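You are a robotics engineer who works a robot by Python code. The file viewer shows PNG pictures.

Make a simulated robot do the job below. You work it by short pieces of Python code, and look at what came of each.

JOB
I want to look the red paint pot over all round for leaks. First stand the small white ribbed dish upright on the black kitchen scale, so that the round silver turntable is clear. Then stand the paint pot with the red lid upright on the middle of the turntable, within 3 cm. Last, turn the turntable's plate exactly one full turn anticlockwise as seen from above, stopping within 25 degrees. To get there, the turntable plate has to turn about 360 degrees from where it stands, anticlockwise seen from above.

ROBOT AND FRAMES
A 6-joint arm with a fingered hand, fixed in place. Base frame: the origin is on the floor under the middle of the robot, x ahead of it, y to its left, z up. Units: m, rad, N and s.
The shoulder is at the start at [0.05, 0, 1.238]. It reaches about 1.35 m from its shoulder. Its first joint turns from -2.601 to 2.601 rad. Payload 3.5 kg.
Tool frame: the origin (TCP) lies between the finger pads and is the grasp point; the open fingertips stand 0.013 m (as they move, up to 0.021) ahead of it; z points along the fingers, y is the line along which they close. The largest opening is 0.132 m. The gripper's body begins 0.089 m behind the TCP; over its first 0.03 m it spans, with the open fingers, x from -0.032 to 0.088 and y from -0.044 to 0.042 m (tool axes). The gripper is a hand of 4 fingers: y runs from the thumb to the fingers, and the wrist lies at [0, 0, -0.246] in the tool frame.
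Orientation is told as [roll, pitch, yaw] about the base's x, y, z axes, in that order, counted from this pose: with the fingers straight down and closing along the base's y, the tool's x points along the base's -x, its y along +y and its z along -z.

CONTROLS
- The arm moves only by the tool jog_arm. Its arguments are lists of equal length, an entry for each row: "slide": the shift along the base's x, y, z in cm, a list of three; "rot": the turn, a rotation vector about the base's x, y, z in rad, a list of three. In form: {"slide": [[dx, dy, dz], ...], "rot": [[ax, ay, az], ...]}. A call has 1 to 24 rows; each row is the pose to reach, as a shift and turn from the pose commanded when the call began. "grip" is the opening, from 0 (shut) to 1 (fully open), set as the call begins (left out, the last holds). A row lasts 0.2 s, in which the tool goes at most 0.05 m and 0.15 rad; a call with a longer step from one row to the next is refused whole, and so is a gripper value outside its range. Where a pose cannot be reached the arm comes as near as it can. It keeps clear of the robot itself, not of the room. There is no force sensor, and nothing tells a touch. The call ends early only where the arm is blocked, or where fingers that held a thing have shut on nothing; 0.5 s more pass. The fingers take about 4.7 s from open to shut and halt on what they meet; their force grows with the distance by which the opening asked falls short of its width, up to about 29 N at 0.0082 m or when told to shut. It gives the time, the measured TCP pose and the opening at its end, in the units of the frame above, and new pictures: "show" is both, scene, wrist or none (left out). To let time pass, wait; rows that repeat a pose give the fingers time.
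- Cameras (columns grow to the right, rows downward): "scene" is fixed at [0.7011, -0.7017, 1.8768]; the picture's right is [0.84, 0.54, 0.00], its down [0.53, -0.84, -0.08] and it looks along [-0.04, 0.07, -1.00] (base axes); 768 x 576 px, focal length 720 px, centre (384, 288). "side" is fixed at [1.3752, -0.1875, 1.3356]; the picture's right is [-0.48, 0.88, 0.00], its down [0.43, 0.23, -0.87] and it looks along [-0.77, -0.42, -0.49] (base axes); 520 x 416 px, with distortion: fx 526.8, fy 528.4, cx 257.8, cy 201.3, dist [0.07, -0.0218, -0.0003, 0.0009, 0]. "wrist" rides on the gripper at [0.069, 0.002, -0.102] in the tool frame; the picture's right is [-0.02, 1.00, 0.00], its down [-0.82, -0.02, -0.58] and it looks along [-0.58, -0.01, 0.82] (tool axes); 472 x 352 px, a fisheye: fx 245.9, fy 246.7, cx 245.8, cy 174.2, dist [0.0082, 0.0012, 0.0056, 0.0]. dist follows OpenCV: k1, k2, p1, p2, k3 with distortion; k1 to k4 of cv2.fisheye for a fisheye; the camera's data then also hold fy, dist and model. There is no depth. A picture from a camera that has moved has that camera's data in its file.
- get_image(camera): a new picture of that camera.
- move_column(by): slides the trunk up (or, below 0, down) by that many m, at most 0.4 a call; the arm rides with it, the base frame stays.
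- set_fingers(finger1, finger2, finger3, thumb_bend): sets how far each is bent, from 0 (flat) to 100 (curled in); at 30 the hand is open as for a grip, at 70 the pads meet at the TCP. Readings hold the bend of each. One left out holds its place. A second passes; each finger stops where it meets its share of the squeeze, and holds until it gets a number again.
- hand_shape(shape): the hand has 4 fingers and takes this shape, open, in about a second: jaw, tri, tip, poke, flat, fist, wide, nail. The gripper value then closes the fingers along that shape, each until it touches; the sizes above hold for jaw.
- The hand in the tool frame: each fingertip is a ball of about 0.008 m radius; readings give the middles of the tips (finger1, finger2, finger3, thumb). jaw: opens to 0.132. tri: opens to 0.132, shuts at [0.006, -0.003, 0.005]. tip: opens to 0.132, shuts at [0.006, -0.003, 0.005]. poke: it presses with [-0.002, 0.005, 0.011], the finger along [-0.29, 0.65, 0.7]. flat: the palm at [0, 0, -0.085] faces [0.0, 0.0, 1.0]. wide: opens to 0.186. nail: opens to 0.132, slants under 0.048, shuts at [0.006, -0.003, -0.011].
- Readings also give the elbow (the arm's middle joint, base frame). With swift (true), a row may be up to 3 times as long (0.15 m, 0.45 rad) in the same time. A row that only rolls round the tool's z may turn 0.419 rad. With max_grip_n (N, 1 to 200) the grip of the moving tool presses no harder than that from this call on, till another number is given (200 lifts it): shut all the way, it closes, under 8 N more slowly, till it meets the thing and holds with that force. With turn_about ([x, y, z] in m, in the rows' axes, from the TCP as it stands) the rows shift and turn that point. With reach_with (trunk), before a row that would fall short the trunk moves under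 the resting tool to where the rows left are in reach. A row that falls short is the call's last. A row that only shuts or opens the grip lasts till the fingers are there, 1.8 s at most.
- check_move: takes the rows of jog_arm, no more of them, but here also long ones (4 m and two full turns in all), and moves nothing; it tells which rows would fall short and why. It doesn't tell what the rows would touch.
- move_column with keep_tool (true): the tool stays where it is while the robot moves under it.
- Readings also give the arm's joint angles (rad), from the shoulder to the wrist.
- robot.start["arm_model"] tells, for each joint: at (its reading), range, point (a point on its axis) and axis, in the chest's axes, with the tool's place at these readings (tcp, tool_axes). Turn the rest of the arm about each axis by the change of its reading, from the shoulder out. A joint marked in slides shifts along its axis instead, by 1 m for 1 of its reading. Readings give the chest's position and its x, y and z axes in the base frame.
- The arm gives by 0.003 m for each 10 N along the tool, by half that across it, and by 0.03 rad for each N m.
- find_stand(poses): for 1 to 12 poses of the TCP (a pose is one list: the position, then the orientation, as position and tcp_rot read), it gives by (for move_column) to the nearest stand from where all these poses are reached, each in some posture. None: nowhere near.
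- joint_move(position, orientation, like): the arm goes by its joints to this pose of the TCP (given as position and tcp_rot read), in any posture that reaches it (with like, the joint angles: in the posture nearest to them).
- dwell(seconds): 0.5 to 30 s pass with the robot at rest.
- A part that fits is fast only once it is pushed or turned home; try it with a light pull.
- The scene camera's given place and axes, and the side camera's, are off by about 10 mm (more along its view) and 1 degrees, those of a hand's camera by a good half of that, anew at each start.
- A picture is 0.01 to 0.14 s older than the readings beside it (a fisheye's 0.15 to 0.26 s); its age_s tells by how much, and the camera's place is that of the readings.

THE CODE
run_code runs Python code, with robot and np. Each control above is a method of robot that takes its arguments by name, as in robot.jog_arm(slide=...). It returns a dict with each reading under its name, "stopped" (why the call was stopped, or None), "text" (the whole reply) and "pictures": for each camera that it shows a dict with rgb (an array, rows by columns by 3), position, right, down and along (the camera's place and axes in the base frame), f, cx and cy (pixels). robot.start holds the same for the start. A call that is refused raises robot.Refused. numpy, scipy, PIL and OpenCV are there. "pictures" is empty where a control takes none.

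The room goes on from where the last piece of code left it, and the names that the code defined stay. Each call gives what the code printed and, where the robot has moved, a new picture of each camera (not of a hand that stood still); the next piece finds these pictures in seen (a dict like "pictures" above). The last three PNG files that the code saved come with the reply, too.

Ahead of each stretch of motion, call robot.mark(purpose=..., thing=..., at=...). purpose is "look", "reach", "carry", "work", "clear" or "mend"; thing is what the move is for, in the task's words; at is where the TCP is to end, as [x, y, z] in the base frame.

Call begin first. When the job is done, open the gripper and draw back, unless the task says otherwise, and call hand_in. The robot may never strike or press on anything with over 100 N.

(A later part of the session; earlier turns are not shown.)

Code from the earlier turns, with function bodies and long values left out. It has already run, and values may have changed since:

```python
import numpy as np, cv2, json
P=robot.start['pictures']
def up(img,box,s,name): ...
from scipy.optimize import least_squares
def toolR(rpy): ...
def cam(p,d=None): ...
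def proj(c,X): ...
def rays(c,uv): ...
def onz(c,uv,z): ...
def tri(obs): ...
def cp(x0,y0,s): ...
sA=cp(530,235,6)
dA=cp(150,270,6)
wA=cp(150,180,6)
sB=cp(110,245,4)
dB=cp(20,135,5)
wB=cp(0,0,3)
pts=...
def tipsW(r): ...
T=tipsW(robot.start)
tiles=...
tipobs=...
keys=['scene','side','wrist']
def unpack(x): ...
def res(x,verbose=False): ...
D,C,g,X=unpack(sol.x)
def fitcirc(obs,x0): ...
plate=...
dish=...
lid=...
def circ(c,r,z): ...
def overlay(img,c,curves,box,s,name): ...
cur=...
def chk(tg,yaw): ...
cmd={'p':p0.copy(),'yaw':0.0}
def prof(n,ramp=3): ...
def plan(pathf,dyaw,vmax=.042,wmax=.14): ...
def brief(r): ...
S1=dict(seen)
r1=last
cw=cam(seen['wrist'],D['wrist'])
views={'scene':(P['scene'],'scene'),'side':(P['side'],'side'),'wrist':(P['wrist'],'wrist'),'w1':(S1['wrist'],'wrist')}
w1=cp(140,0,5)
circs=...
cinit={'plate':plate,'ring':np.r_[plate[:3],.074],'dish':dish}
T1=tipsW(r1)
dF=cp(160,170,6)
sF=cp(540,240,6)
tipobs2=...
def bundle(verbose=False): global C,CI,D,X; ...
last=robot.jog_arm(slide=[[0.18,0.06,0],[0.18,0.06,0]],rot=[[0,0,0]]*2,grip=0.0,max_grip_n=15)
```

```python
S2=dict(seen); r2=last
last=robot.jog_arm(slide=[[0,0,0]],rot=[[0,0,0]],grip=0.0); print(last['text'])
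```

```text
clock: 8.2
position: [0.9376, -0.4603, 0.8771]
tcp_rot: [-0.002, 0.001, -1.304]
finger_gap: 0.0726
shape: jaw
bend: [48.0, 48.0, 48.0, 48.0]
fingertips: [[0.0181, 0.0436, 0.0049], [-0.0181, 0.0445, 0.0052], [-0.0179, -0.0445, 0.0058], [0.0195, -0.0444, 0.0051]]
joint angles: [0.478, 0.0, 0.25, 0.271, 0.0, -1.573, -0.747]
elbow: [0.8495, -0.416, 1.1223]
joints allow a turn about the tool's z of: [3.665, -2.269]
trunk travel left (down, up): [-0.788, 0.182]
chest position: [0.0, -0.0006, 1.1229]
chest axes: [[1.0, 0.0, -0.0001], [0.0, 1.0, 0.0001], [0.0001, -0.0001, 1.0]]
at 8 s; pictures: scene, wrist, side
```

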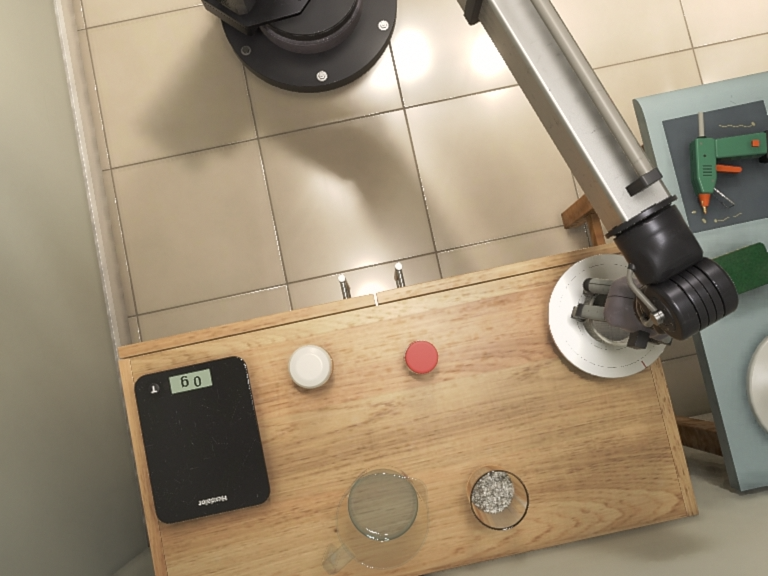

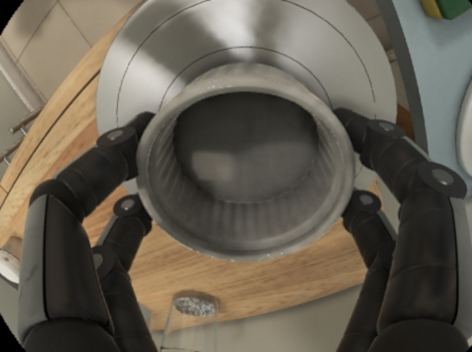

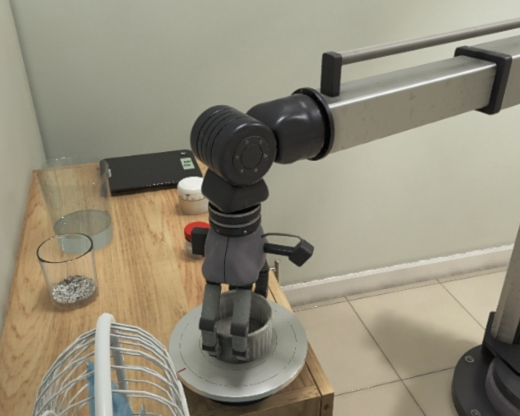

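```python
S3=dict(seen); r3=last
SC=np.array([.5455,-.9435])
robot.mark(purpose='carry',thing='small white ribbed dish',at=[SC[0],SC[1],.846])
last=robot.move_column(by=0.045); brief(last)
if last['finger_gap']>0.065 and not last['stopped']:
    a=np.array(last['position']); cmd['p']=a; b=np.r_[SC,a[2]]
    sl,ro=plan(lambda t:a+(b-a)*t+0.03*4*t*(1-t)*np.array([-.777,.629,0]),-1.2)
    last=robot.jog_arm(slide=sl,rot=ro); print(len(sl)); print(last['text'])
```

```text
{'stopped': None, 'clock': 9.1, 'position': [0.9384, -0.4615, 0.9227], 'tcp_rot': [-0.002, 0.001, -1.304], 'finger_gap': 0.0725, 'bend': [48.0, 48.0, 48.0, 48.0], 'fingertips': [[0.0181, 0.0436, 0.0049], [-0.0181, 0.0445, 0.0052], [-0.0179, -0.0445, 0.0058], [0.0195, -0.0444, 0.0051]], 'joint angles': [0.478, 0.0, 0.25, 0.271, 0.0, -1.573, -0.747], 'chest position': [0.0002, 0.0008, 1.1694]}
18
clock: 10.2
position: [0.8969, -0.4955, 0.9216]
tcp_rot: [0.0, 0.003, -1.401]
finger_gap: 0.0725
shape: jaw
bend: [48.0, 48.0, 48.0, 48.0]
fingertips: [[0.0181, 0.0436, 0.0049], [-0.0181, 0.0445, 0.0052], [-0.0179, -0.0445, 0.0058], [0.0195, -0.0444, 0.0051]]
joint angles: [0.531, 0.0, 0.241, 0.262, 0.0, -1.573, -0.7]
elbow: [0.8123, -0.4449, 1.1682]
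out of reach, approached as far as the arm can: row 3 (row 3: the arm can't take that pose from this posture; short by 0.012 m and 0.017 rad)
joints allow a turn about the tool's z of: [3.665, -2.269]
trunk travel left (down, up): [-0.833, 0.137]
chest position: [-0.0005, -0.0003, 1.1685]
chest axes: [[1.0, 0.0, -0.0003], [0.0, 1.0, 0.0], [0.0003, 0.0, 1.0]]
at 10 s; pictures: scene, wrist, side
```

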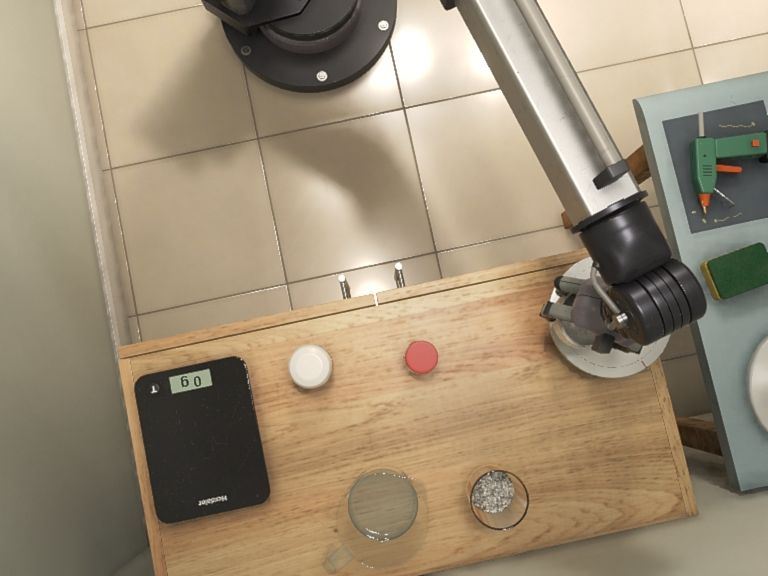

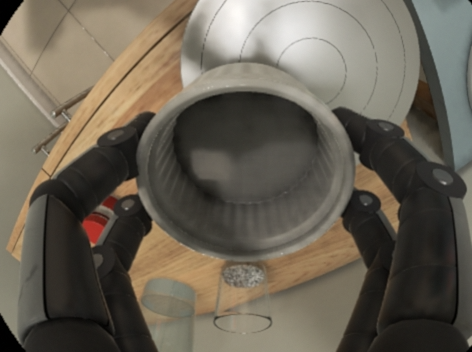

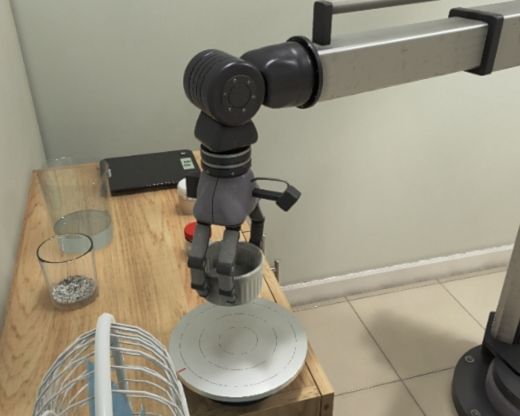

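```python
S4=dict(seen); r4=last
a=np.array(last['position']); cmd['p']=a; b=np.r_[SC,a[2]]
pf=lambda t:a+(b-a)*t+0.025*4*t*(1-t)*np.array([-.777,.629,0])
for vm in (.042,.036,.032,.028,.025):
    sl,ro=plan(pf,-1.1,vmax=vm); print(vm,len(sl),robot.check_move(slide=sl,rot=ro)['text'])
```

```text
0.042 17 would fall short: row 12, 13, 14, 15, 16, 17 (row 12: the arm can't take that pose from this posture; short by 0.011 m and 0.017 rad; no clear posture reaches the last pose from here; with reach_with the robot looks for a place from which the rows are in reach)
fingertips at the last pose, as now bent (base frame): [[0.586, -0.969, 0.919], [0.557, -0.991, 0.919], [0.504, -0.919, 0.919], [0.534, -0.898, 0.919]]
0.036 19 would fall short: row 12, 13, 14, 15, 16, 17, 18, 19 (row 12: the arm can't take that pose from this posture; short by 0.012 m and 0.017 rad; no clear posture reaches the last pose from here; with reach_with the robot looks for a place from which the rows are in reach)
fingertips at the last pose, as now bent (base frame): [[0.586, -0.969, 0.919], [0.557, -0.991, 0.919], [0.504, -0.919, 0.919], [0.534, -0.898, 0.919]]
0.032 21 would fall short: row 12, 13, 14, 15, 16, 17, 18, 19, 20, 21 (row 12: the arm can't take that pose from this posture; short by 0.011 m and 0.017 rad; no clear posture reaches the last pose from here; with reach_with the robot looks for a place from which the rows are in reach)
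fingertips at the last pose, as now bent (base frame): [[0.586, -0.969, 0.919], [0.557, -0.991, 0.919], [0.504, -0.919, 0.919], [0.534, -0.898, 0.919]]
0.028 24 would fall short: row 12, 13, 14, 15, 16, 17, 18, 19, 20, 21, 22, 23, 24 (row 12: the arm can't take that pose from this posture; short by 0.009 m and 0.017 rad; no clear posture reaches the last pose from here; with reach_with the robot looks for a place from which the rows are in reach)
fingertips at the last pose, as now bent (base frame): [[0.586, -0.969, 0.919], [0.557, -0.991, 0.919], [0.504, -0.919, 0.919], [0.534, -0.898, 0.919]]
0.025 24 would fall short: row 12, 13, 14, 15, 16, 17, 18, 19, 20, 21, 22, 23, 24 (row 12: the arm can't take that pose from this posture; short by 0.009 m and 0.017 rad; no clear posture reaches the last pose from here; with reach_with the robot looks for a place from which the rows are in reach)
fingertips at the last pose, as now bent (base frame): [[0.586, -0.969, 0.919], [0.557, -0.991, 0.919], [0.504, -0.919, 0.919], [0.534, -0.898, 0.919]]
at 10 s; pictures: scene, wrist, side
```

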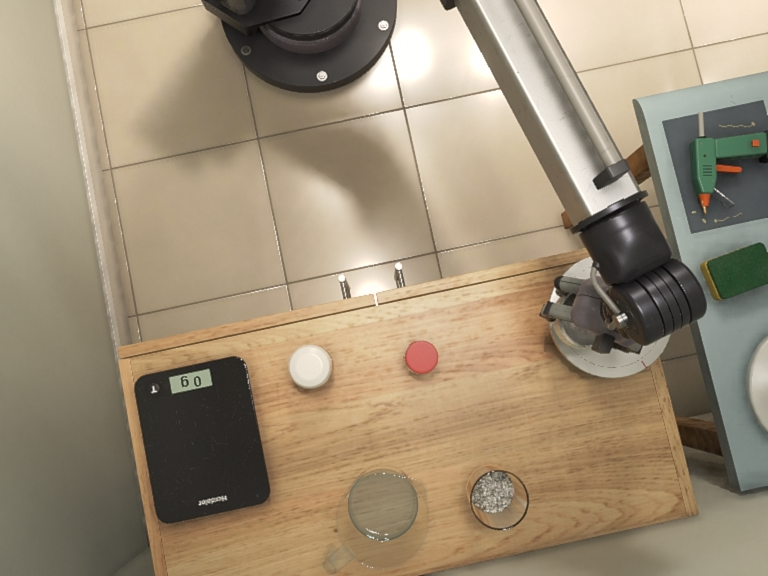

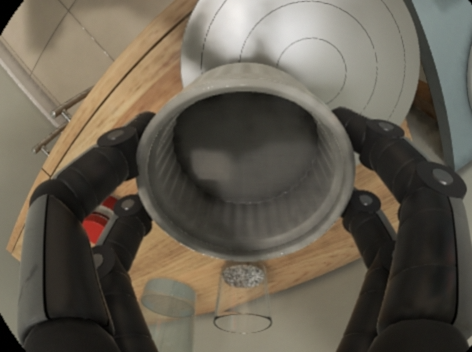

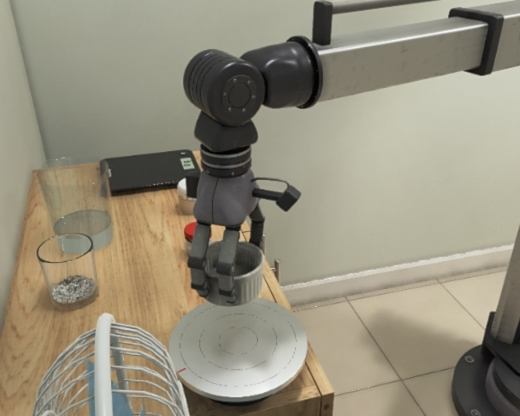

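```python
sl,ro=plan(pf,-1.1)
for dz in (-.4,-.3,-.25,-.2,-.15,-.1,-.05,0.05,.1):
    print(dz,robot.check_move(slide=[[s[0],s[1],dz] for s in sl],rot=ro)['text'][:130])
r=robot.check_move(slide=[[0,0,0]],rot=[[0,0,0]]); print({k:v for k,v in r.items() if k!='pictures'}); print(tipsW(last))
```

```text
-0.4 would fall short: row 1, 3, 5, 6 (row 1: the arm can't take that pose from this posture; short by 0.005 m and 0.0 rad; another pos
-0.3 every row is in reach
fingertips at the last pose, as now bent (base frame): [[0.586, -0.969, 0.916], [0.557, -0.991, 0.916], [0.5
-0.25 every row is in reach
fingertips at the last pose, as now bent (base frame): [[0.586, -0.969, 0.917], [0.557, -0.991, 0.917], [0.5
-0.2 would fall short: row 16 (row 16: the arm is stretched; short by 0.011 m and 0.017 rad; another posture of the arm reaches the las
-0.15 would fall short: row 14, 15, 16, 17 (row 14: the arm can't take that pose from this posture; short by 0.021 m and 0.035 rad; anot
-0.1 would fall short: row 14, 15, 16, 17 (row 14: the arm can't take that pose from this posture; short by 0.042 m and 0.07 rad; no cl
-0.05 would fall short: row 13, 14, 15, 16, 17 (row 13: the arm can't take that pose from this posture; short by 0.02 m and 0.035 rad; n
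0.05 would fall short: row 8, 10, 11, 12, 13, 14, 15, 16, 17 (row 8: the arm can't take that pose from this posture; short by 0.021 m a
0.1 would fall short: row 2, 4, 8, 9, 10, 11, 12, 13, 14, 15, 16, 17 (row 2: the arm can't take that pose from this posture; short by 
{'stopped': None, 'text': 'every row is in reach\nfingertips at the last pose, as now bent (base frame): [[0.937, -0.472, 0.919], [0.943, -0.507, 0.919], [0.855, -0.522, 0.919], [0.85, -0.485, 0.919]]', 'every row is in reach': '', 'fingertips at the last pose, as now bent (base frame)': [[0.937, -0.472, 0.919], [0.943, -0.507, 0.919], [0.855, -0.522, 0.919], [0.85, -0.485, 0.919]]}
[[ 0.93681196 -0.47027829  0.91675432]
 [ 0.94381597 -0.50580457  0.91634572]
 [ 0.85606176 -0.52064504  0.91574633]
 [ 0.8498408  -0.48376822  0.91655852]]
at 10 s; pictures: scene, wrist, side
```

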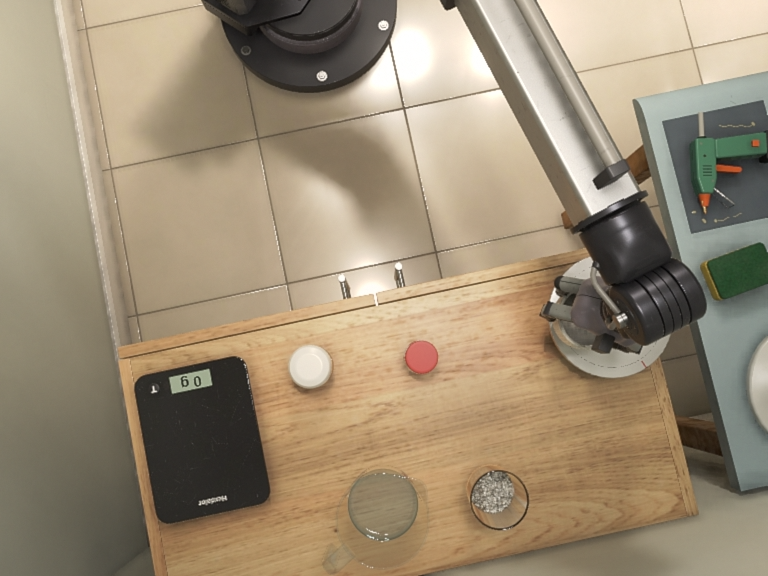

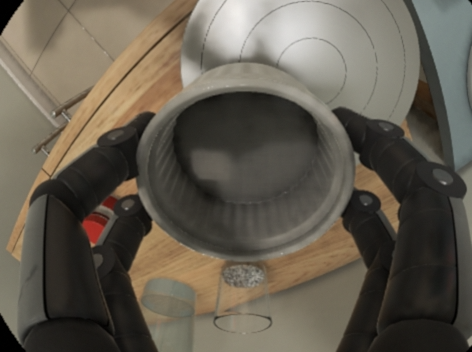

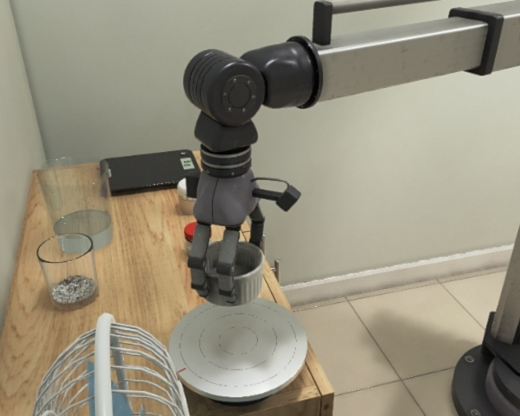

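```python
def okdz(sl,ro,rng=np.arange(-.5,.401,.025)):
    ok=[round(float(dz),4) for dz in rng if robot.check_move(slide=[[s[0],s[1],s[2]+float(dz)] for s in sl],rot=ro)['text'].startswith('every')]
    print('ok dz',ok); return ok
def withdz(sl,dz): return [[float(s[0]),float(s[1]),float(s[2]+dz)] for s in sl]
ok=okdz(sl,ro,np.arange(-.45,-.1,.025))
robot.mark(purpose='carry',thing='small white ribbed dish',at=[SC[0],SC[1],.846])
last=robot.jog_arm(slide=withdz(sl,np.median(ok)),rot=ro); print(last['text'])
```

```text
ok dz [-0.35, -0.325, -0.3, -0.275, -0.25, -0.225]
clock: 11.3
position: [0.8275, -0.5633, 0.9206]
tcp_rot: [0.0, 0.002, -1.585]
finger_gap: 0.0725
shape: jaw
bend: [48.0, 48.0, 48.0, 48.0]
fingertips: [[0.0181, 0.0436, 0.0049], [-0.0181, 0.0445, 0.0052], [-0.0179, -0.0445, 0.0058], [0.0195, -0.0444, 0.0051]]
joint angles: [0.628, 0.0, 0.23, 0.251, 0.003, -1.573, -0.613]
elbow: [0.7464, -0.506, 1.17]
out of reach, approached as far as the arm can: row 4 (row 4: the arm can't take that pose from this posture; short by 0.01 m and 0.017 rad)
joints allow a turn about the tool's z of: [3.491, -2.269]
trunk travel left (down, up): [-0.833, 0.137]
chest position: [-0.0006, -0.0003, 1.1684]
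chest axes: [[1.0, 0.0, -0.0002], [0.0, 1.0, 0.0], [0.0002, 0.0, 1.0]]
at 11 s; pictures: scene, wrist, side
```

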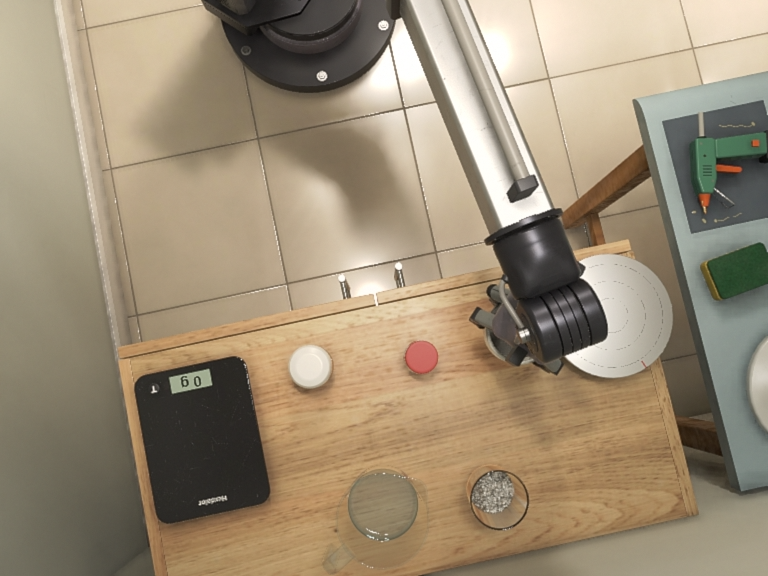

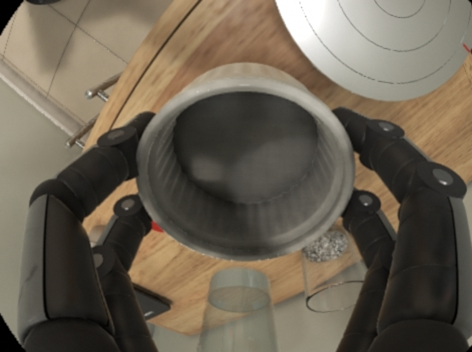

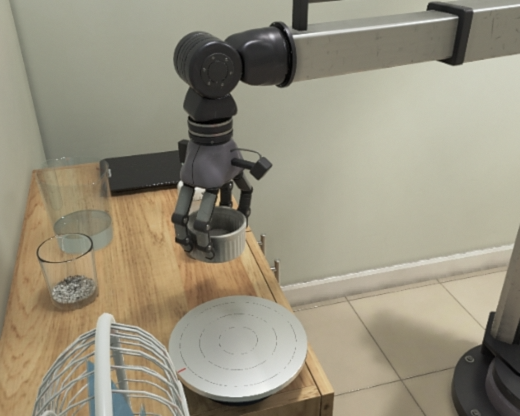

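```python
S5=dict(seen); r5=last
a=np.array(last['position']); cmd['p']=a; b=np.r_[SC,a[2]]
print(robot.check_move(slide=[[0,0,0]],rot=[[0,0,0]])['text']); print(tipsW(last))
import time
t0=time.time()
for f in (0,.02,.1,.3,.6,1):
    print(f,end=' '); okdz([list((b-a)*f*100)],[[0,0,-.9*f]],np.arange(-.4,.401,.05))
print(time.time()-t0)
```

```text
every row is in reach
fingertips at the last pose, as now bent (base frame): [[0.872, -0.545, 0.919], [0.871, -0.581, 0.919], [0.782, -0.579, 0.919], [0.784, -0.542, 0.919]]
[[ 0.87135282 -0.54581132  0.91573621]
 [ 0.87173858 -0.58201978  0.91536381]
 [ 0.78275042 -0.58055452  0.91476421]
 [ 0.78338159 -0.54316119  0.91553901]]
0 ok dz [-0.35, -0.3, -0.25, -0.2, -0.15, -0.1, -0.05, -0.0, 0.05, 0.1, 0.15, 0.2]
0.02 ok dz [-0.3, -0.25, -0.2, -0.15, -0.1, -0.05, -0.0, 0.05, 0.1, 0.15]
0.1 ok dz [-0.35, -0.3, -0.25, -0.2, -0.15, -0.1, -0.05, -0.0, 0.05, 0.1]
0.3 ok dz [-0.35, -0.3, -0.25, -0.2, -0.15, -0.1, -0.05, -0.0, 0.05]
0.6 ok dz [-0.3, -0.25, -0.2, -0.15, -0.1, -0.05, -0.0, 0.05, 0.1]
1 ok dz [-0.4, -0.35, -0.3, -0.25, -0.2, -0.15, -0.1, -0.05, -0.0, 0.05]
25.405807971954346
at 11 s; pictures: scene, wrist, side
```

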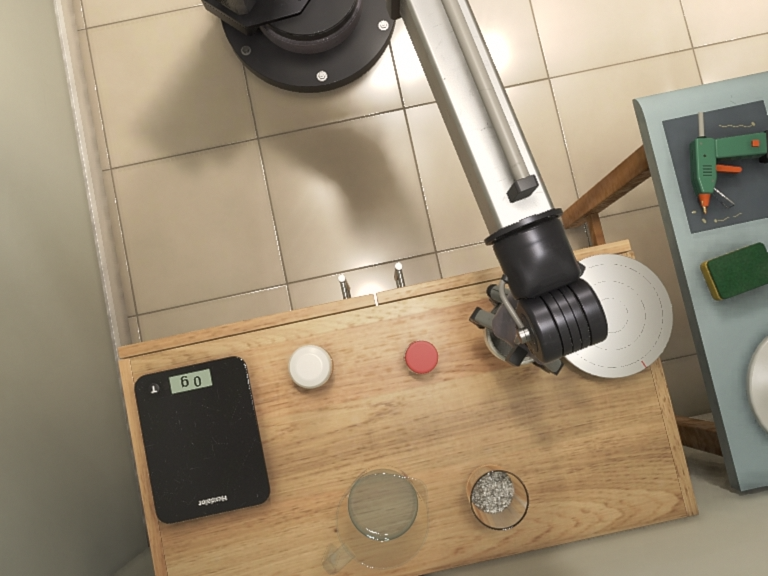

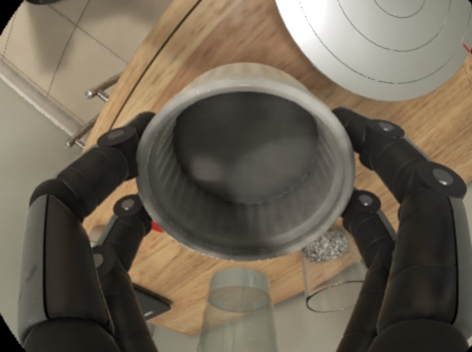

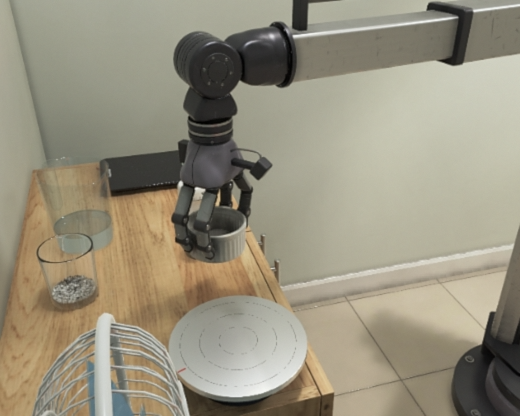

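```python
def ck(sl,ro): 
    r=robot.check_move(slide=[[float(x) for x in s] for s in sl],rot=[[float(x) for x in s] for s in ro]); return r['text'].split('\n')[0][:170]
for dz in (0.1,0,-.1,-.2,-.3):
    print('still',dz,ck([[0,0,dz]]*24,[[0,0,0]]*24))
for k in (-.1,-.05,-.025,.025,.05):
    print('ramp',k,ck([[0,0,k*(i+1)] for i in range(24)],[[0,0,0]]*24))
pf=lambda t:a+(b-a)*t+0.015*4*t*(1-t)*np.array([-.777,.629,0])
for dy in (0,-.46,-.9):
    sl,ro=plan(pf,dy)
    for dz in (0.1,0,-.1,-.2,-.3): print('path',dy,len(sl),dz,ck(withdz(sl,dz),ro))
```

```text
still 0.1 every row is in reach
still 0 every row is in reach
still -0.1 every row is in reach
still -0.2 every row is in reach
still -0.3 every row is in reach
ramp -0.1 would fall short: row 5, 6, 7, 8, 9, 10, 11, 12, 13, 14, 15, 16, 17, 18, 19, 20, 21, 22, 23, 24 (row 5: the arm can't take that pose from this posture; short by 0.003 m a
ramp -0.05 would fall short: row 11, 12, 13, 14, 15, 16, 17, 18, 19, 20, 21, 22, 23, 24 (row 11: the arm can't take that pose from this posture; short by 0.003 m and 0.0 rad; no cle
ramp -0.025 would fall short: row 23, 24 (row 23: the arm can't take that pose from this posture; short by 0.003 m and 0.0 rad; no clear posture reaches the last pose from here; with
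ramp 0.025 would fall short: row 6, 7, 8, 9, 10, 11, 12, 13, 14, 15, 16, 17, 18, 19, 20, 21, 22, 23, 24 (row 6: the arm can't take that pose from this posture; short by 0.003 m and 
ramp 0.05 would fall short: row 3, 4, 5, 6, 7, 8, 9, 10, 11, 12, 13, 14, 15, 16, 17, 18, 19, 20, 21, 22, 23, 24 (row 3: the arm can't take that pose from this posture; short by 0.0
path 0 15 0.1 would fall short: row 2, 4, 8, 10, 11, 12, 13, 14, 15 (row 2: the arm can't take that pose from this posture; short by 0.011 m and 0.0 rad; no clear posture reaches the l
path 0 15 0 would fall short: row 13, 14, 15 (row 13: the arm can't take that pose from this posture; short by 0.034 m and 0.0 rad; no clear posture reaches the last pose from here; 
path 0 15 -0.1 every row is in reach
path 0 15 -0.2 every row is in reach
path 0 15 -0.3 every row is in reach
path -0.46 15 0.1 would fall short: row 2, 4, 8, 10, 11, 12, 13, 14, 15 (row 2: the arm can't take that pose from this posture; short by 0.011 m and 0.017 rad; no clear posture reaches the
path -0.46 15 0 would fall short: row 13, 14, 15 (row 13: the arm can't take that pose from this posture; short by 0.034 m and 0.035 rad; no clear posture reaches the last pose from here
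path -0.46 15 -0.1 every row is in reach
path -0.46 15 -0.2 every row is in reach
path -0.46 15 -0.3 every row is in reach
path -0.9 15 0.1 would fall short: row 2, 4, 8, 10, 11, 12, 13, 14, 15 (row 2: the arm can't take that pose from this posture; short by 0.011 m and 0.017 rad; no clear posture reaches the
path -0.9 15 0 would fall short: row 13, 14, 15 (row 13: the arm can't take that pose from this posture; short by 0.034 m and 0.07 rad; no clear posture reaches the last pose from here;
path -0.9 15 -0.1 every row is in reach
path -0.9 15 -0.2 every row is in reach
path -0.9 15 -0.3 every row is in reach
at 11 s; pictures: scene, wrist, side
```

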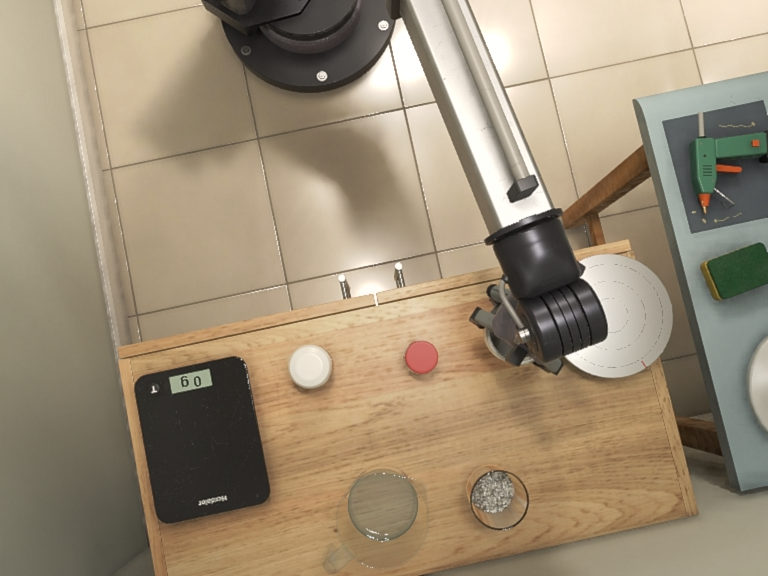

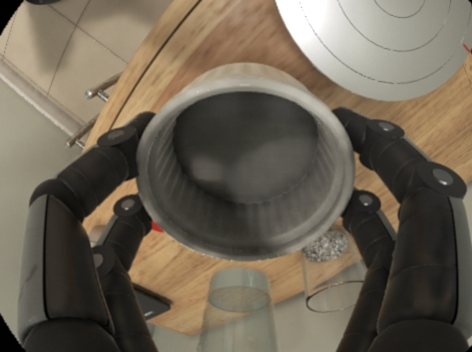

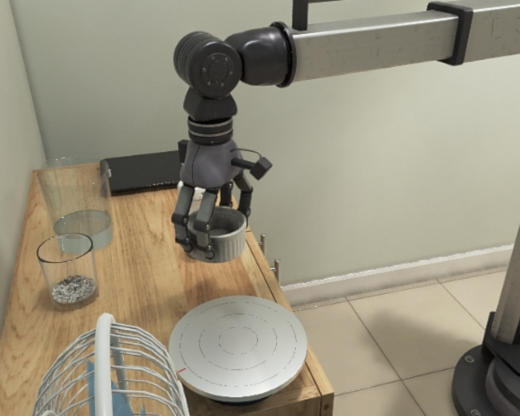

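```python
ZN=0.9919-0.1145+0.045   # nominal TCP height from trunk moves
def cmdpos():
    r=robot.check_move(slide=[[0,0,0]],rot=[[0,0,0]]); tp=np.array(r['fingertips at the last pose, as now bent (base frame)'])
    return (tp-np.array(last['fingertips'])@toolR(last['tcp_rot']).T).mean(0)
def yawnow():
    q=last['joint angles']; y0=-(q[0]+q[6])-np.pi/2; y=last['tcp_rot'][2]
    return y+2*np.pi*np.round((y0-y)/(2*np.pi))
def level_move(xy,yaw,bow=(0,0),tries=4,**kw):
    global last
    L0=None
    for i in range(tries):
        a=cmdpos(); cmd['p']=a; b=np.r_[xy,a[2]]; L=np.linalg.norm(b-a); L0=L0 or L
        sl,ro=plan(lambda t:a+(b-a)*t+4*t*(1-t)*np.r_[bow,0]*(L/L0)**2,yaw-yawnow(),vmax=.046,wmax=.145)
        dz=(ZN-a[2])*100
        sl=[[float(s[0]),float(s[1]),float(dz*min(1,(j+1)/4))] for j,s in enumerate(sl)]
        last=robot.jog_arm(slide=sl,rot=[[float(x) for x in r] for r in ro],**kw)
        short=[l for l in last['text'].split('\n') if 'out of reach' in l]
        print('rows',len(sl),'dz',round(dz,2),short,last['stopped'])
        if not short or last['stopped'] and 'reach' not in str(last['stopped']): break
        if np.linalg.norm(np.array(last['position'][:2])-xy)<.002: break
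    brief(last)
robot.mark(purpose='carry',thing='small white ribbed dish',at=[SC[0],SC[1],.846])
level_move(SC,-2.5,bow=0.012*np.array([-.777,.629]))
```

```text
rows 14 dz -0.18 [] None
{'stopped': None, 'clock': 14.6, 'position': [0.5451, -0.943, 0.9217], 'tcp_rot': [0.002, 0.002, -2.503], 'finger_gap': 0.0725, 'bend': [48.0, 48.0, 48.0, 48.0], 'fingertips': [[0.0181, 0.0436, 0.0049], [-0.0181, 0.0445, 0.0052], [-0.0179, -0.0445, 0.0058], [0.0195, -0.0444, 0.0051]], 'joint angles': [1.087, 0.0, 0.284, 0.302, 0.002, -1.571, -0.157], 'chest position': [0.0006, -0.0009, 1.1694]}
at 15 s; pictures: scene, wrist, side
```

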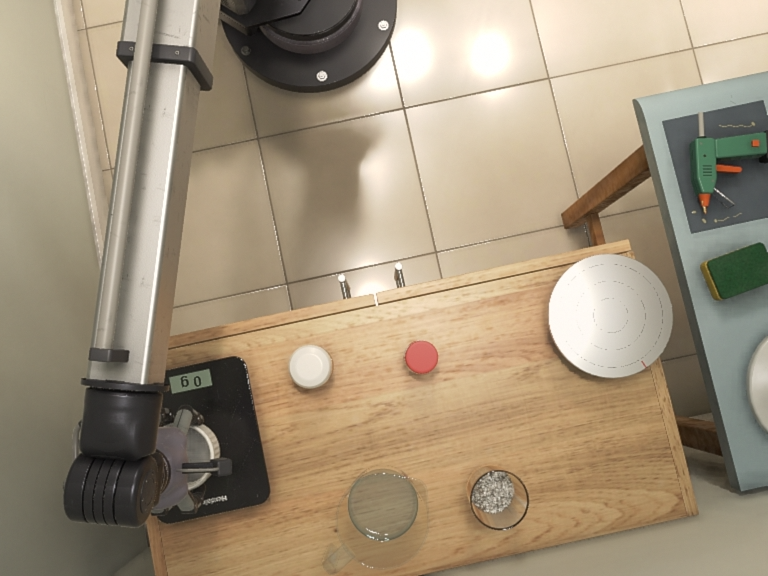

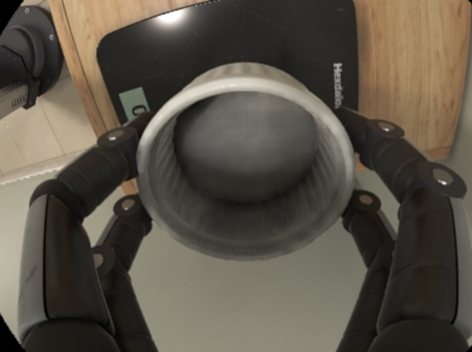

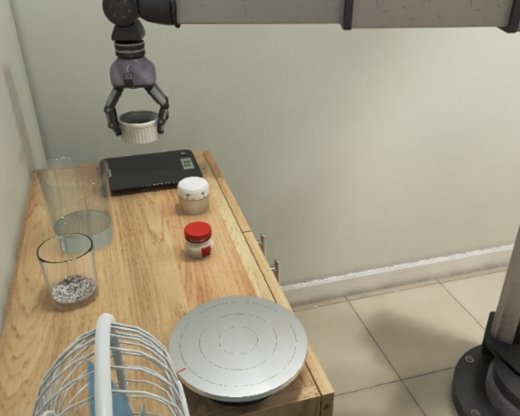

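```python
S6=dict(seen); r6=last
def col(by):
    global last,ZN
    last=robot.move_column(by=float(by)); ZN+=by; brief(last)
col(-0.0770)
```

```text
{'stopped': None, 'clock': 16.0, 'position': [0.5446, -0.9431, 0.8449], 'tcp_rot': [0.002, 0.0, -2.501], 'finger_gap': 0.0718, 'bend': [48.0, 48.0, 48.0, 48.0], 'fingertips': [[0.0181, 0.0436, 0.0049], [-0.0181, 0.0445, 0.0052], [-0.0187, -0.0445, 0.0047], [0.0195, -0.0444, 0.0051]], 'joint angles': [1.087, 0.0, 0.283, 0.302, 0.0, -1.571, -0.157], 'chest position': [-0.0003, 0.0006, 1.0921]}
at 16 s; pictures: scene, wrist, side
```

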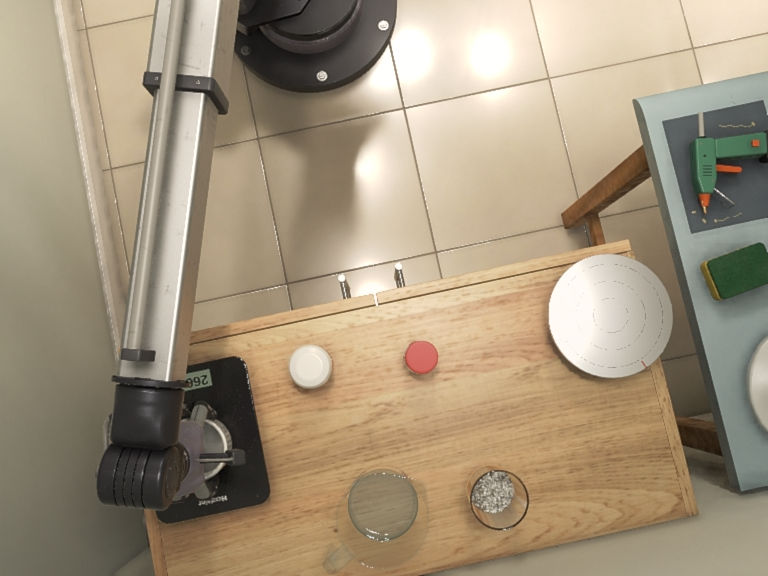

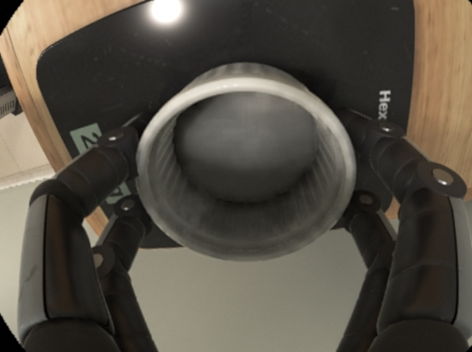

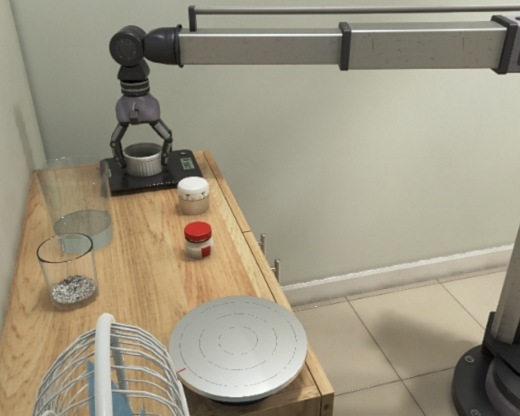

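```python
robot.mark(purpose='clear',thing='small white ribbed dish',at=[SC[0],SC[1],.905])
last=robot.jog_arm(slide=[[0,0,0]],rot=[[0,0,0]],grip=0.8); brief(last)
if last['finger_gap']>0.098:
    col(0.06)
    POT=np.array([.7418,-.6598])
    robot.mark(purpose='reach',thing='paint pot with the red lid',at=[POT[0],POT[1],.826])
    level_move(POT,-3.8,grip=0.56)
```

```text
{'stopped': None, 'clock': 17.6, 'position': [0.5448, -0.9434, 0.8448], 'tcp_rot': [0.002, 0.0, -2.501], 'finger_gap': 0.1036, 'bend': [38.0, 38.0, 38.0, 39.0], 'fingertips': [[0.018, 0.0601, 0.0062], [-0.0178, 0.0616, 0.005], [-0.0177, -0.0602, 0.0051], [0.0194, -0.0613, 0.005]], 'joint angles': [1.087, 0.0, 0.283, 0.302, 0.0, -1.571, -0.157], 'chest position': [-0.0003, 0.0005, 1.0921]}
{'stopped': None, 'clock': 18.9, 'position': [0.546, -0.9436, 0.9046], 'tcp_rot': [0.002, 0.0, -2.501], 'finger_gap': 0.1036, 'bend': [38.0, 38.0, 38.0, 39.0], 'fingertips': [[0.018, 0.0601, 0.0062], [-0.0178, 0.0616, 0.005], [-0.0177, -0.0602, 0.0051], [0.0194, -0.0613, 0.005]], 'joint angles': [1.087, 0.0, 0.284, 0.302, 0.0, -1.571, -0.157], 'chest position': [-0.0001, -0.0004, 1.1506]}
rows 12 dz 0.03 [] None
{'stopped': None, 'clock': 21.5, 'position': [0.7401, -0.6586, 0.9051], 'tcp_rot': [0.004, -0.002, 2.488], 'finger_gap': 0.0742, 'bend': [48.0, 48.0, 48.0, 48.0], 'fingertips': [[0.0184, 0.045, 0.0046], [-0.0181, 0.0437, 0.0052], [-0.0185, -0.0446, 0.0049], [0.0185, -0.0458, 0.0057]], 'joint angles': [0.761, 0.0, 0.229, 0.246, -0.003, -1.573, 1.464], 'chest position': [-0.0002, -0.0002, 1.1506]}
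at 22 s; pictures: scene, wrist, side
```

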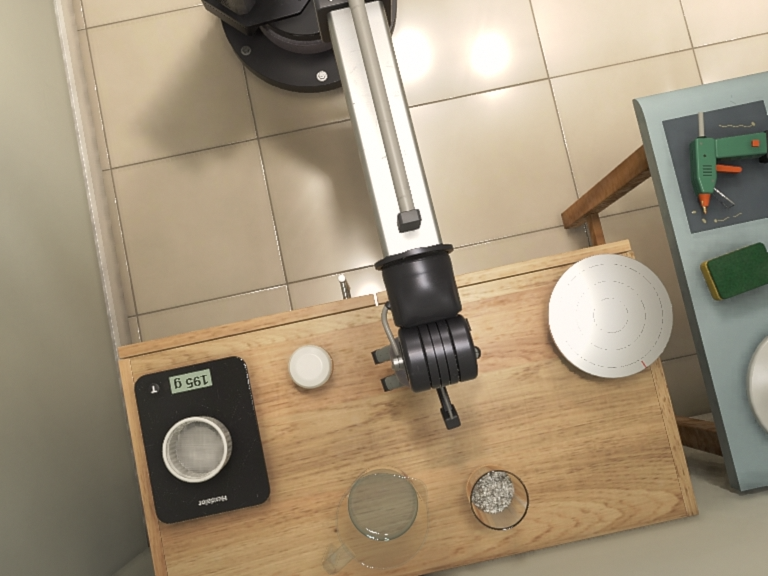

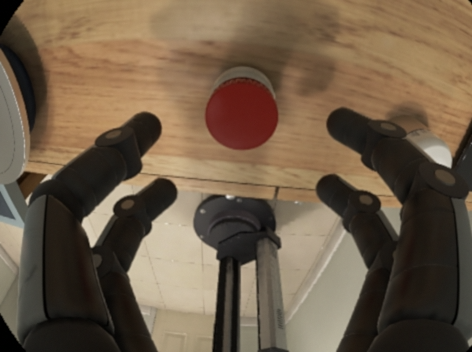

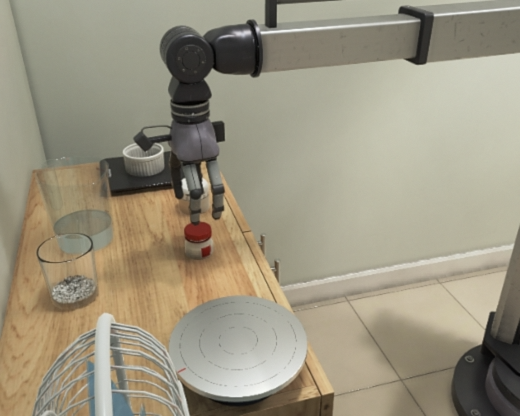

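```python
S7=dict(seen); r7=last
im=seen['wrist']['rgb'].astype(int); m=((im[...,0]-im[...,1]>35)&(im[...,1]<0.45*im[...,0])).astype(np.uint8)
cs,_=cv2.findContours(m,cv2.RETR_EXTERNAL,cv2.CHAIN_APPROX_NONE); c=max(cs,key=cv2.contourArea)[:,0]+.5
c=c[c[:,1]>100]; cc=c.mean(0); c=c+.5*(c-cc)/np.linalg.norm(c-cc,axis=1)[:,None]
views['w7']=(S7['wrist'],'wrist')
circs['lid']={'scene':[sB(*p) for p in [(1181,450),(1313,448),(1247,382),(1247,516)]],'side':[dB(*p) for p in [(822,475),(958,465),(890,432),(892,505)]],'w7':[tuple(p) for p in c[::16]]}
cinit['lid']=lid
bundle()
cw=cam(seen['wrist'],D['wrist']); L=CI['lid']
overlay(seen['wrist']['rgb'],cw,[circ(L,L[3],L[2]),circ(L,.025,.83),circ(L,.025,.8)],(180,50,310,170),7,'a.png')
print(cmdpos())
```

```text
{'scene': array([ 0.00679586, -0.0070296 , -0.01302894,  0.01878895, -0.00377029,
       -0.01321283]), 'side': array([ 0.00162123, -0.00881128, -0.00129628, -0.00538964, -0.01058684,
       -0.00022957]), 'wrist': array([ 0.00047628,  0.0012854 ,  0.01036671, -0.00100175, -0.00243908,
       -0.0016117 ])}
{'plate': array([ 0.93891113, -0.45986798,  0.85144619,  0.08951728]), 'ring': array([ 0.93896393, -0.4598722 ,  0.85120174,  0.07469927]), 'dish': array([ 0.93900618, -0.45963914,  0.89692224,  0.04496332]), 'lid': array([ 0.74466327, -0.65821451,  0.85309737,  0.02304807])}
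{'lid': array([ 0.7431, -0.6593,  0.8526]), 'd1': array([ 0.4482, -0.8871,  0.8194]), 'gapM': array([ 0.6454, -0.6283,  0.7993]), 'mark_o': array([ 1.0203, -0.4963,  0.852 ])}
[ 0.74220255 -0.66028181  0.9048518 ]
at 22 s; pictures: scene, wrist, side, a.png
```

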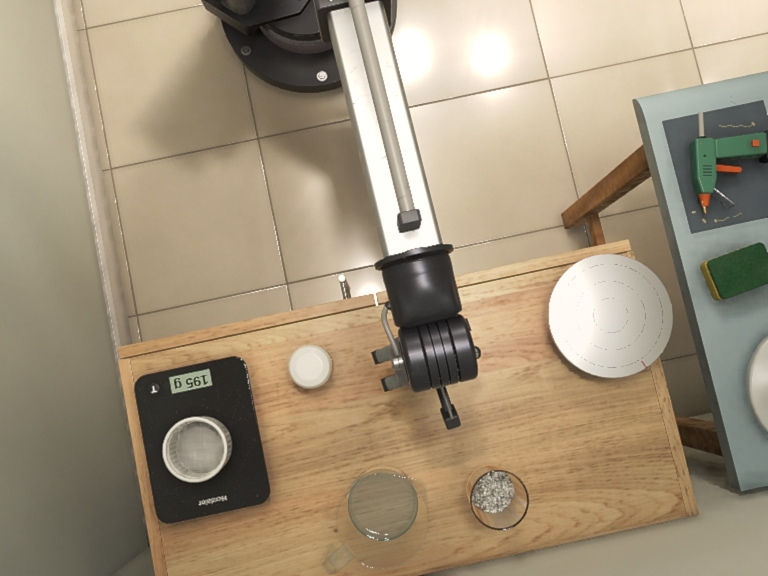

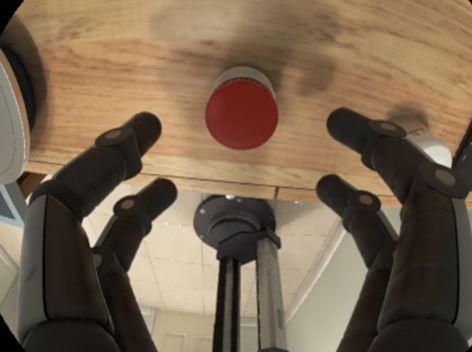

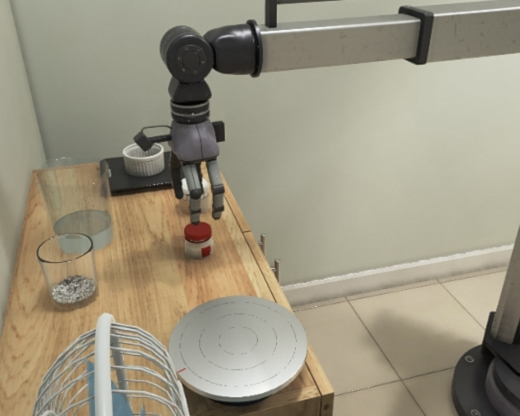

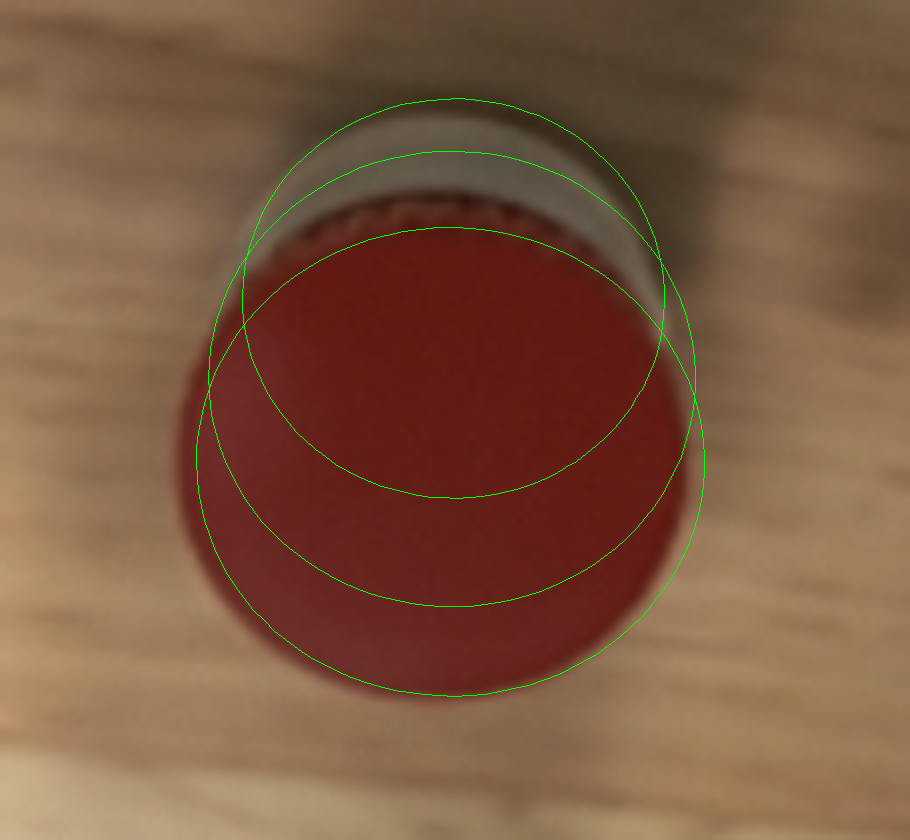

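```python
robot.mark(purpose='reach',thing='paint pot with the red lid',at=[.7445,-.6585,.826])
col(0.8264-ZN)
dz=float((ZN-cmdpos()[2])*100); print(dz)
last=robot.jog_arm(slide=[[.33,.1,dz*.5]]*7,rot=[[0,0,0]]*7,grip=0.0,max_grip_n=12); print(last['text'])
```

```text
{'stopped': None, 'clock': 23.0, 'position': [0.7413, -0.6595, 0.825], 'tcp_rot': [0.002, -0.002, 2.488], 'finger_gap': 0.0742, 'bend': [48.0, 48.0, 48.0, 48.0], 'fingertips': [[0.0184, 0.045, 0.0046], [-0.0181, 0.0437, 0.0052], [-0.0185, -0.0446, 0.0049], [0.0185, -0.0458, 0.0057]], 'joint angles': [0.761, 0.0, 0.229, 0.246, -0.002, -1.573, 1.464], 'chest position': [0.0008, -0.0003, 1.0721]}
0.05490204023395062
clock: 24.8
position: [0.7445, -0.6586, 0.8256]
tcp_rot: [0.002, -0.002, 2.488]
finger_gap: 0.0341
shape: jaw
bend: [60.0, 59.0, 60.0, 59.0]
fingertips: [[0.0174, 0.0249, 0.0052], [-0.0179, 0.0249, 0.0057], [-0.0177, -0.0238, 0.0058], [0.0187, -0.0261, 0.0049]]
joint angles: [0.757, 0.0, 0.23, 0.246, -0.002, -1.573, 1.468]
elbow: [0.6693, -0.5915, 1.0714]
joints allow a turn about the tool's z of: [1.396, -4.363]
trunk travel left (down, up): [-0.737, 0.233]
chest position: [0.0007, -0.0003, 1.0721]
chest axes: [[1.0, 0.0, 0.0001], [0.0, 1.0, 0.0], [-0.0001, 0.0, 1.0]]
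at 25 s; pictures: scene, wrist, side
```

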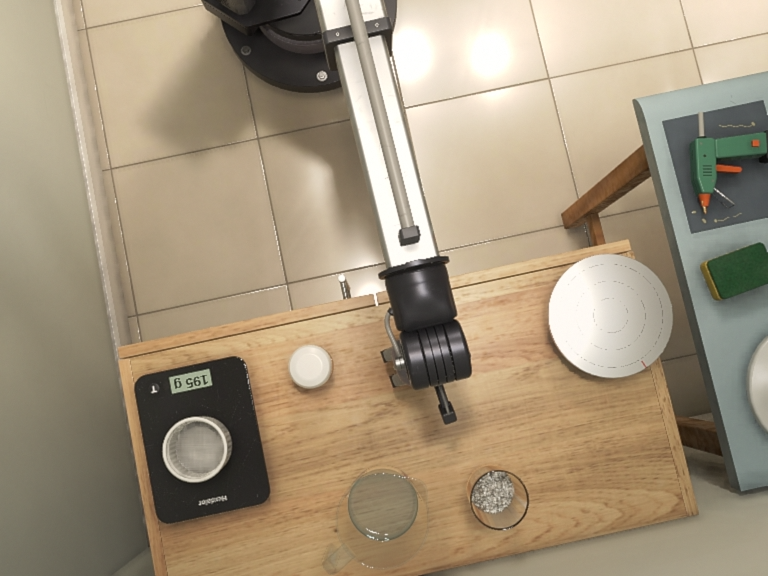

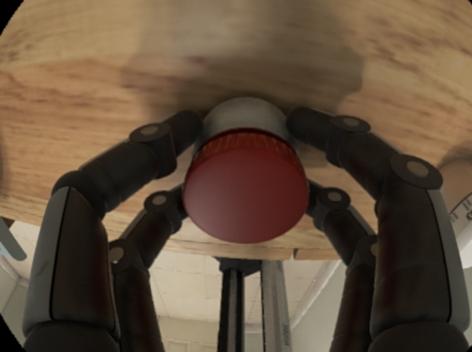

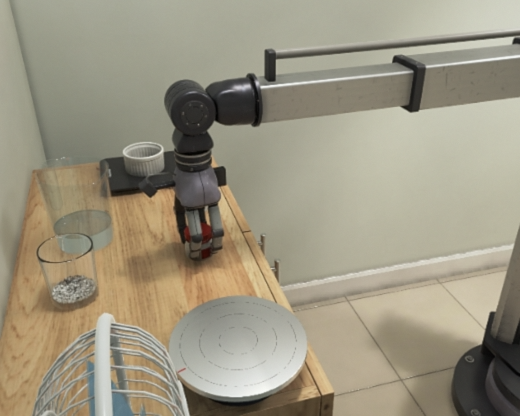

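```python
S8=dict(seen); r8=last
TT=np.array([.9388,-.4600])
robot.mark(purpose='carry',thing='paint pot with the red lid',at=[TT[0],TT[1],.878])
col(0.077)
if last['finger_gap']>0.028: level_move(TT,-4.89)
```

```text
{'stopped': None, 'clock': 26.2, 'position': [0.7449, -0.6576, 0.9029], 'tcp_rot': [0.002, -0.002, 2.488], 'finger_gap': 0.0326, 'bend': [61.0, 61.0, 61.0, 60.0], 'fingertips': [[0.0175, 0.0228, 0.0044], [-0.0183, 0.0222, 0.0041], [-0.018, -0.0229, 0.0042], [0.0193, -0.0244, 0.0043]], 'joint angles': [0.757, 0.0, 0.23, 0.246, -0.002, -1.573, 1.468], 'chest position': [-0.001, -0.0005, 1.1487]}
rows 11 dz 0.09 [] None
{'stopped': None, 'clock': 28.9, 'position': [0.9393, -0.4602, 0.9028], 'tcp_rot': [-0.001, 0.002, 1.388], 'finger_gap': 0.0326, 'bend': [61.0, 61.0, 61.0, 60.0], 'fingertips': [[0.0175, 0.0228, 0.0044], [-0.0183, 0.0222, 0.0041], [-0.018, -0.0229, 0.0042], [0.0193, -0.0244, 0.0043]], 'joint angles': [0.478, 0.0, 0.253, 0.269, 0.0, -1.571, 2.847], 'chest position': [0.0008, -0.0007, 1.1494]}
at 29 s; pictures: scene, wrist, side
```

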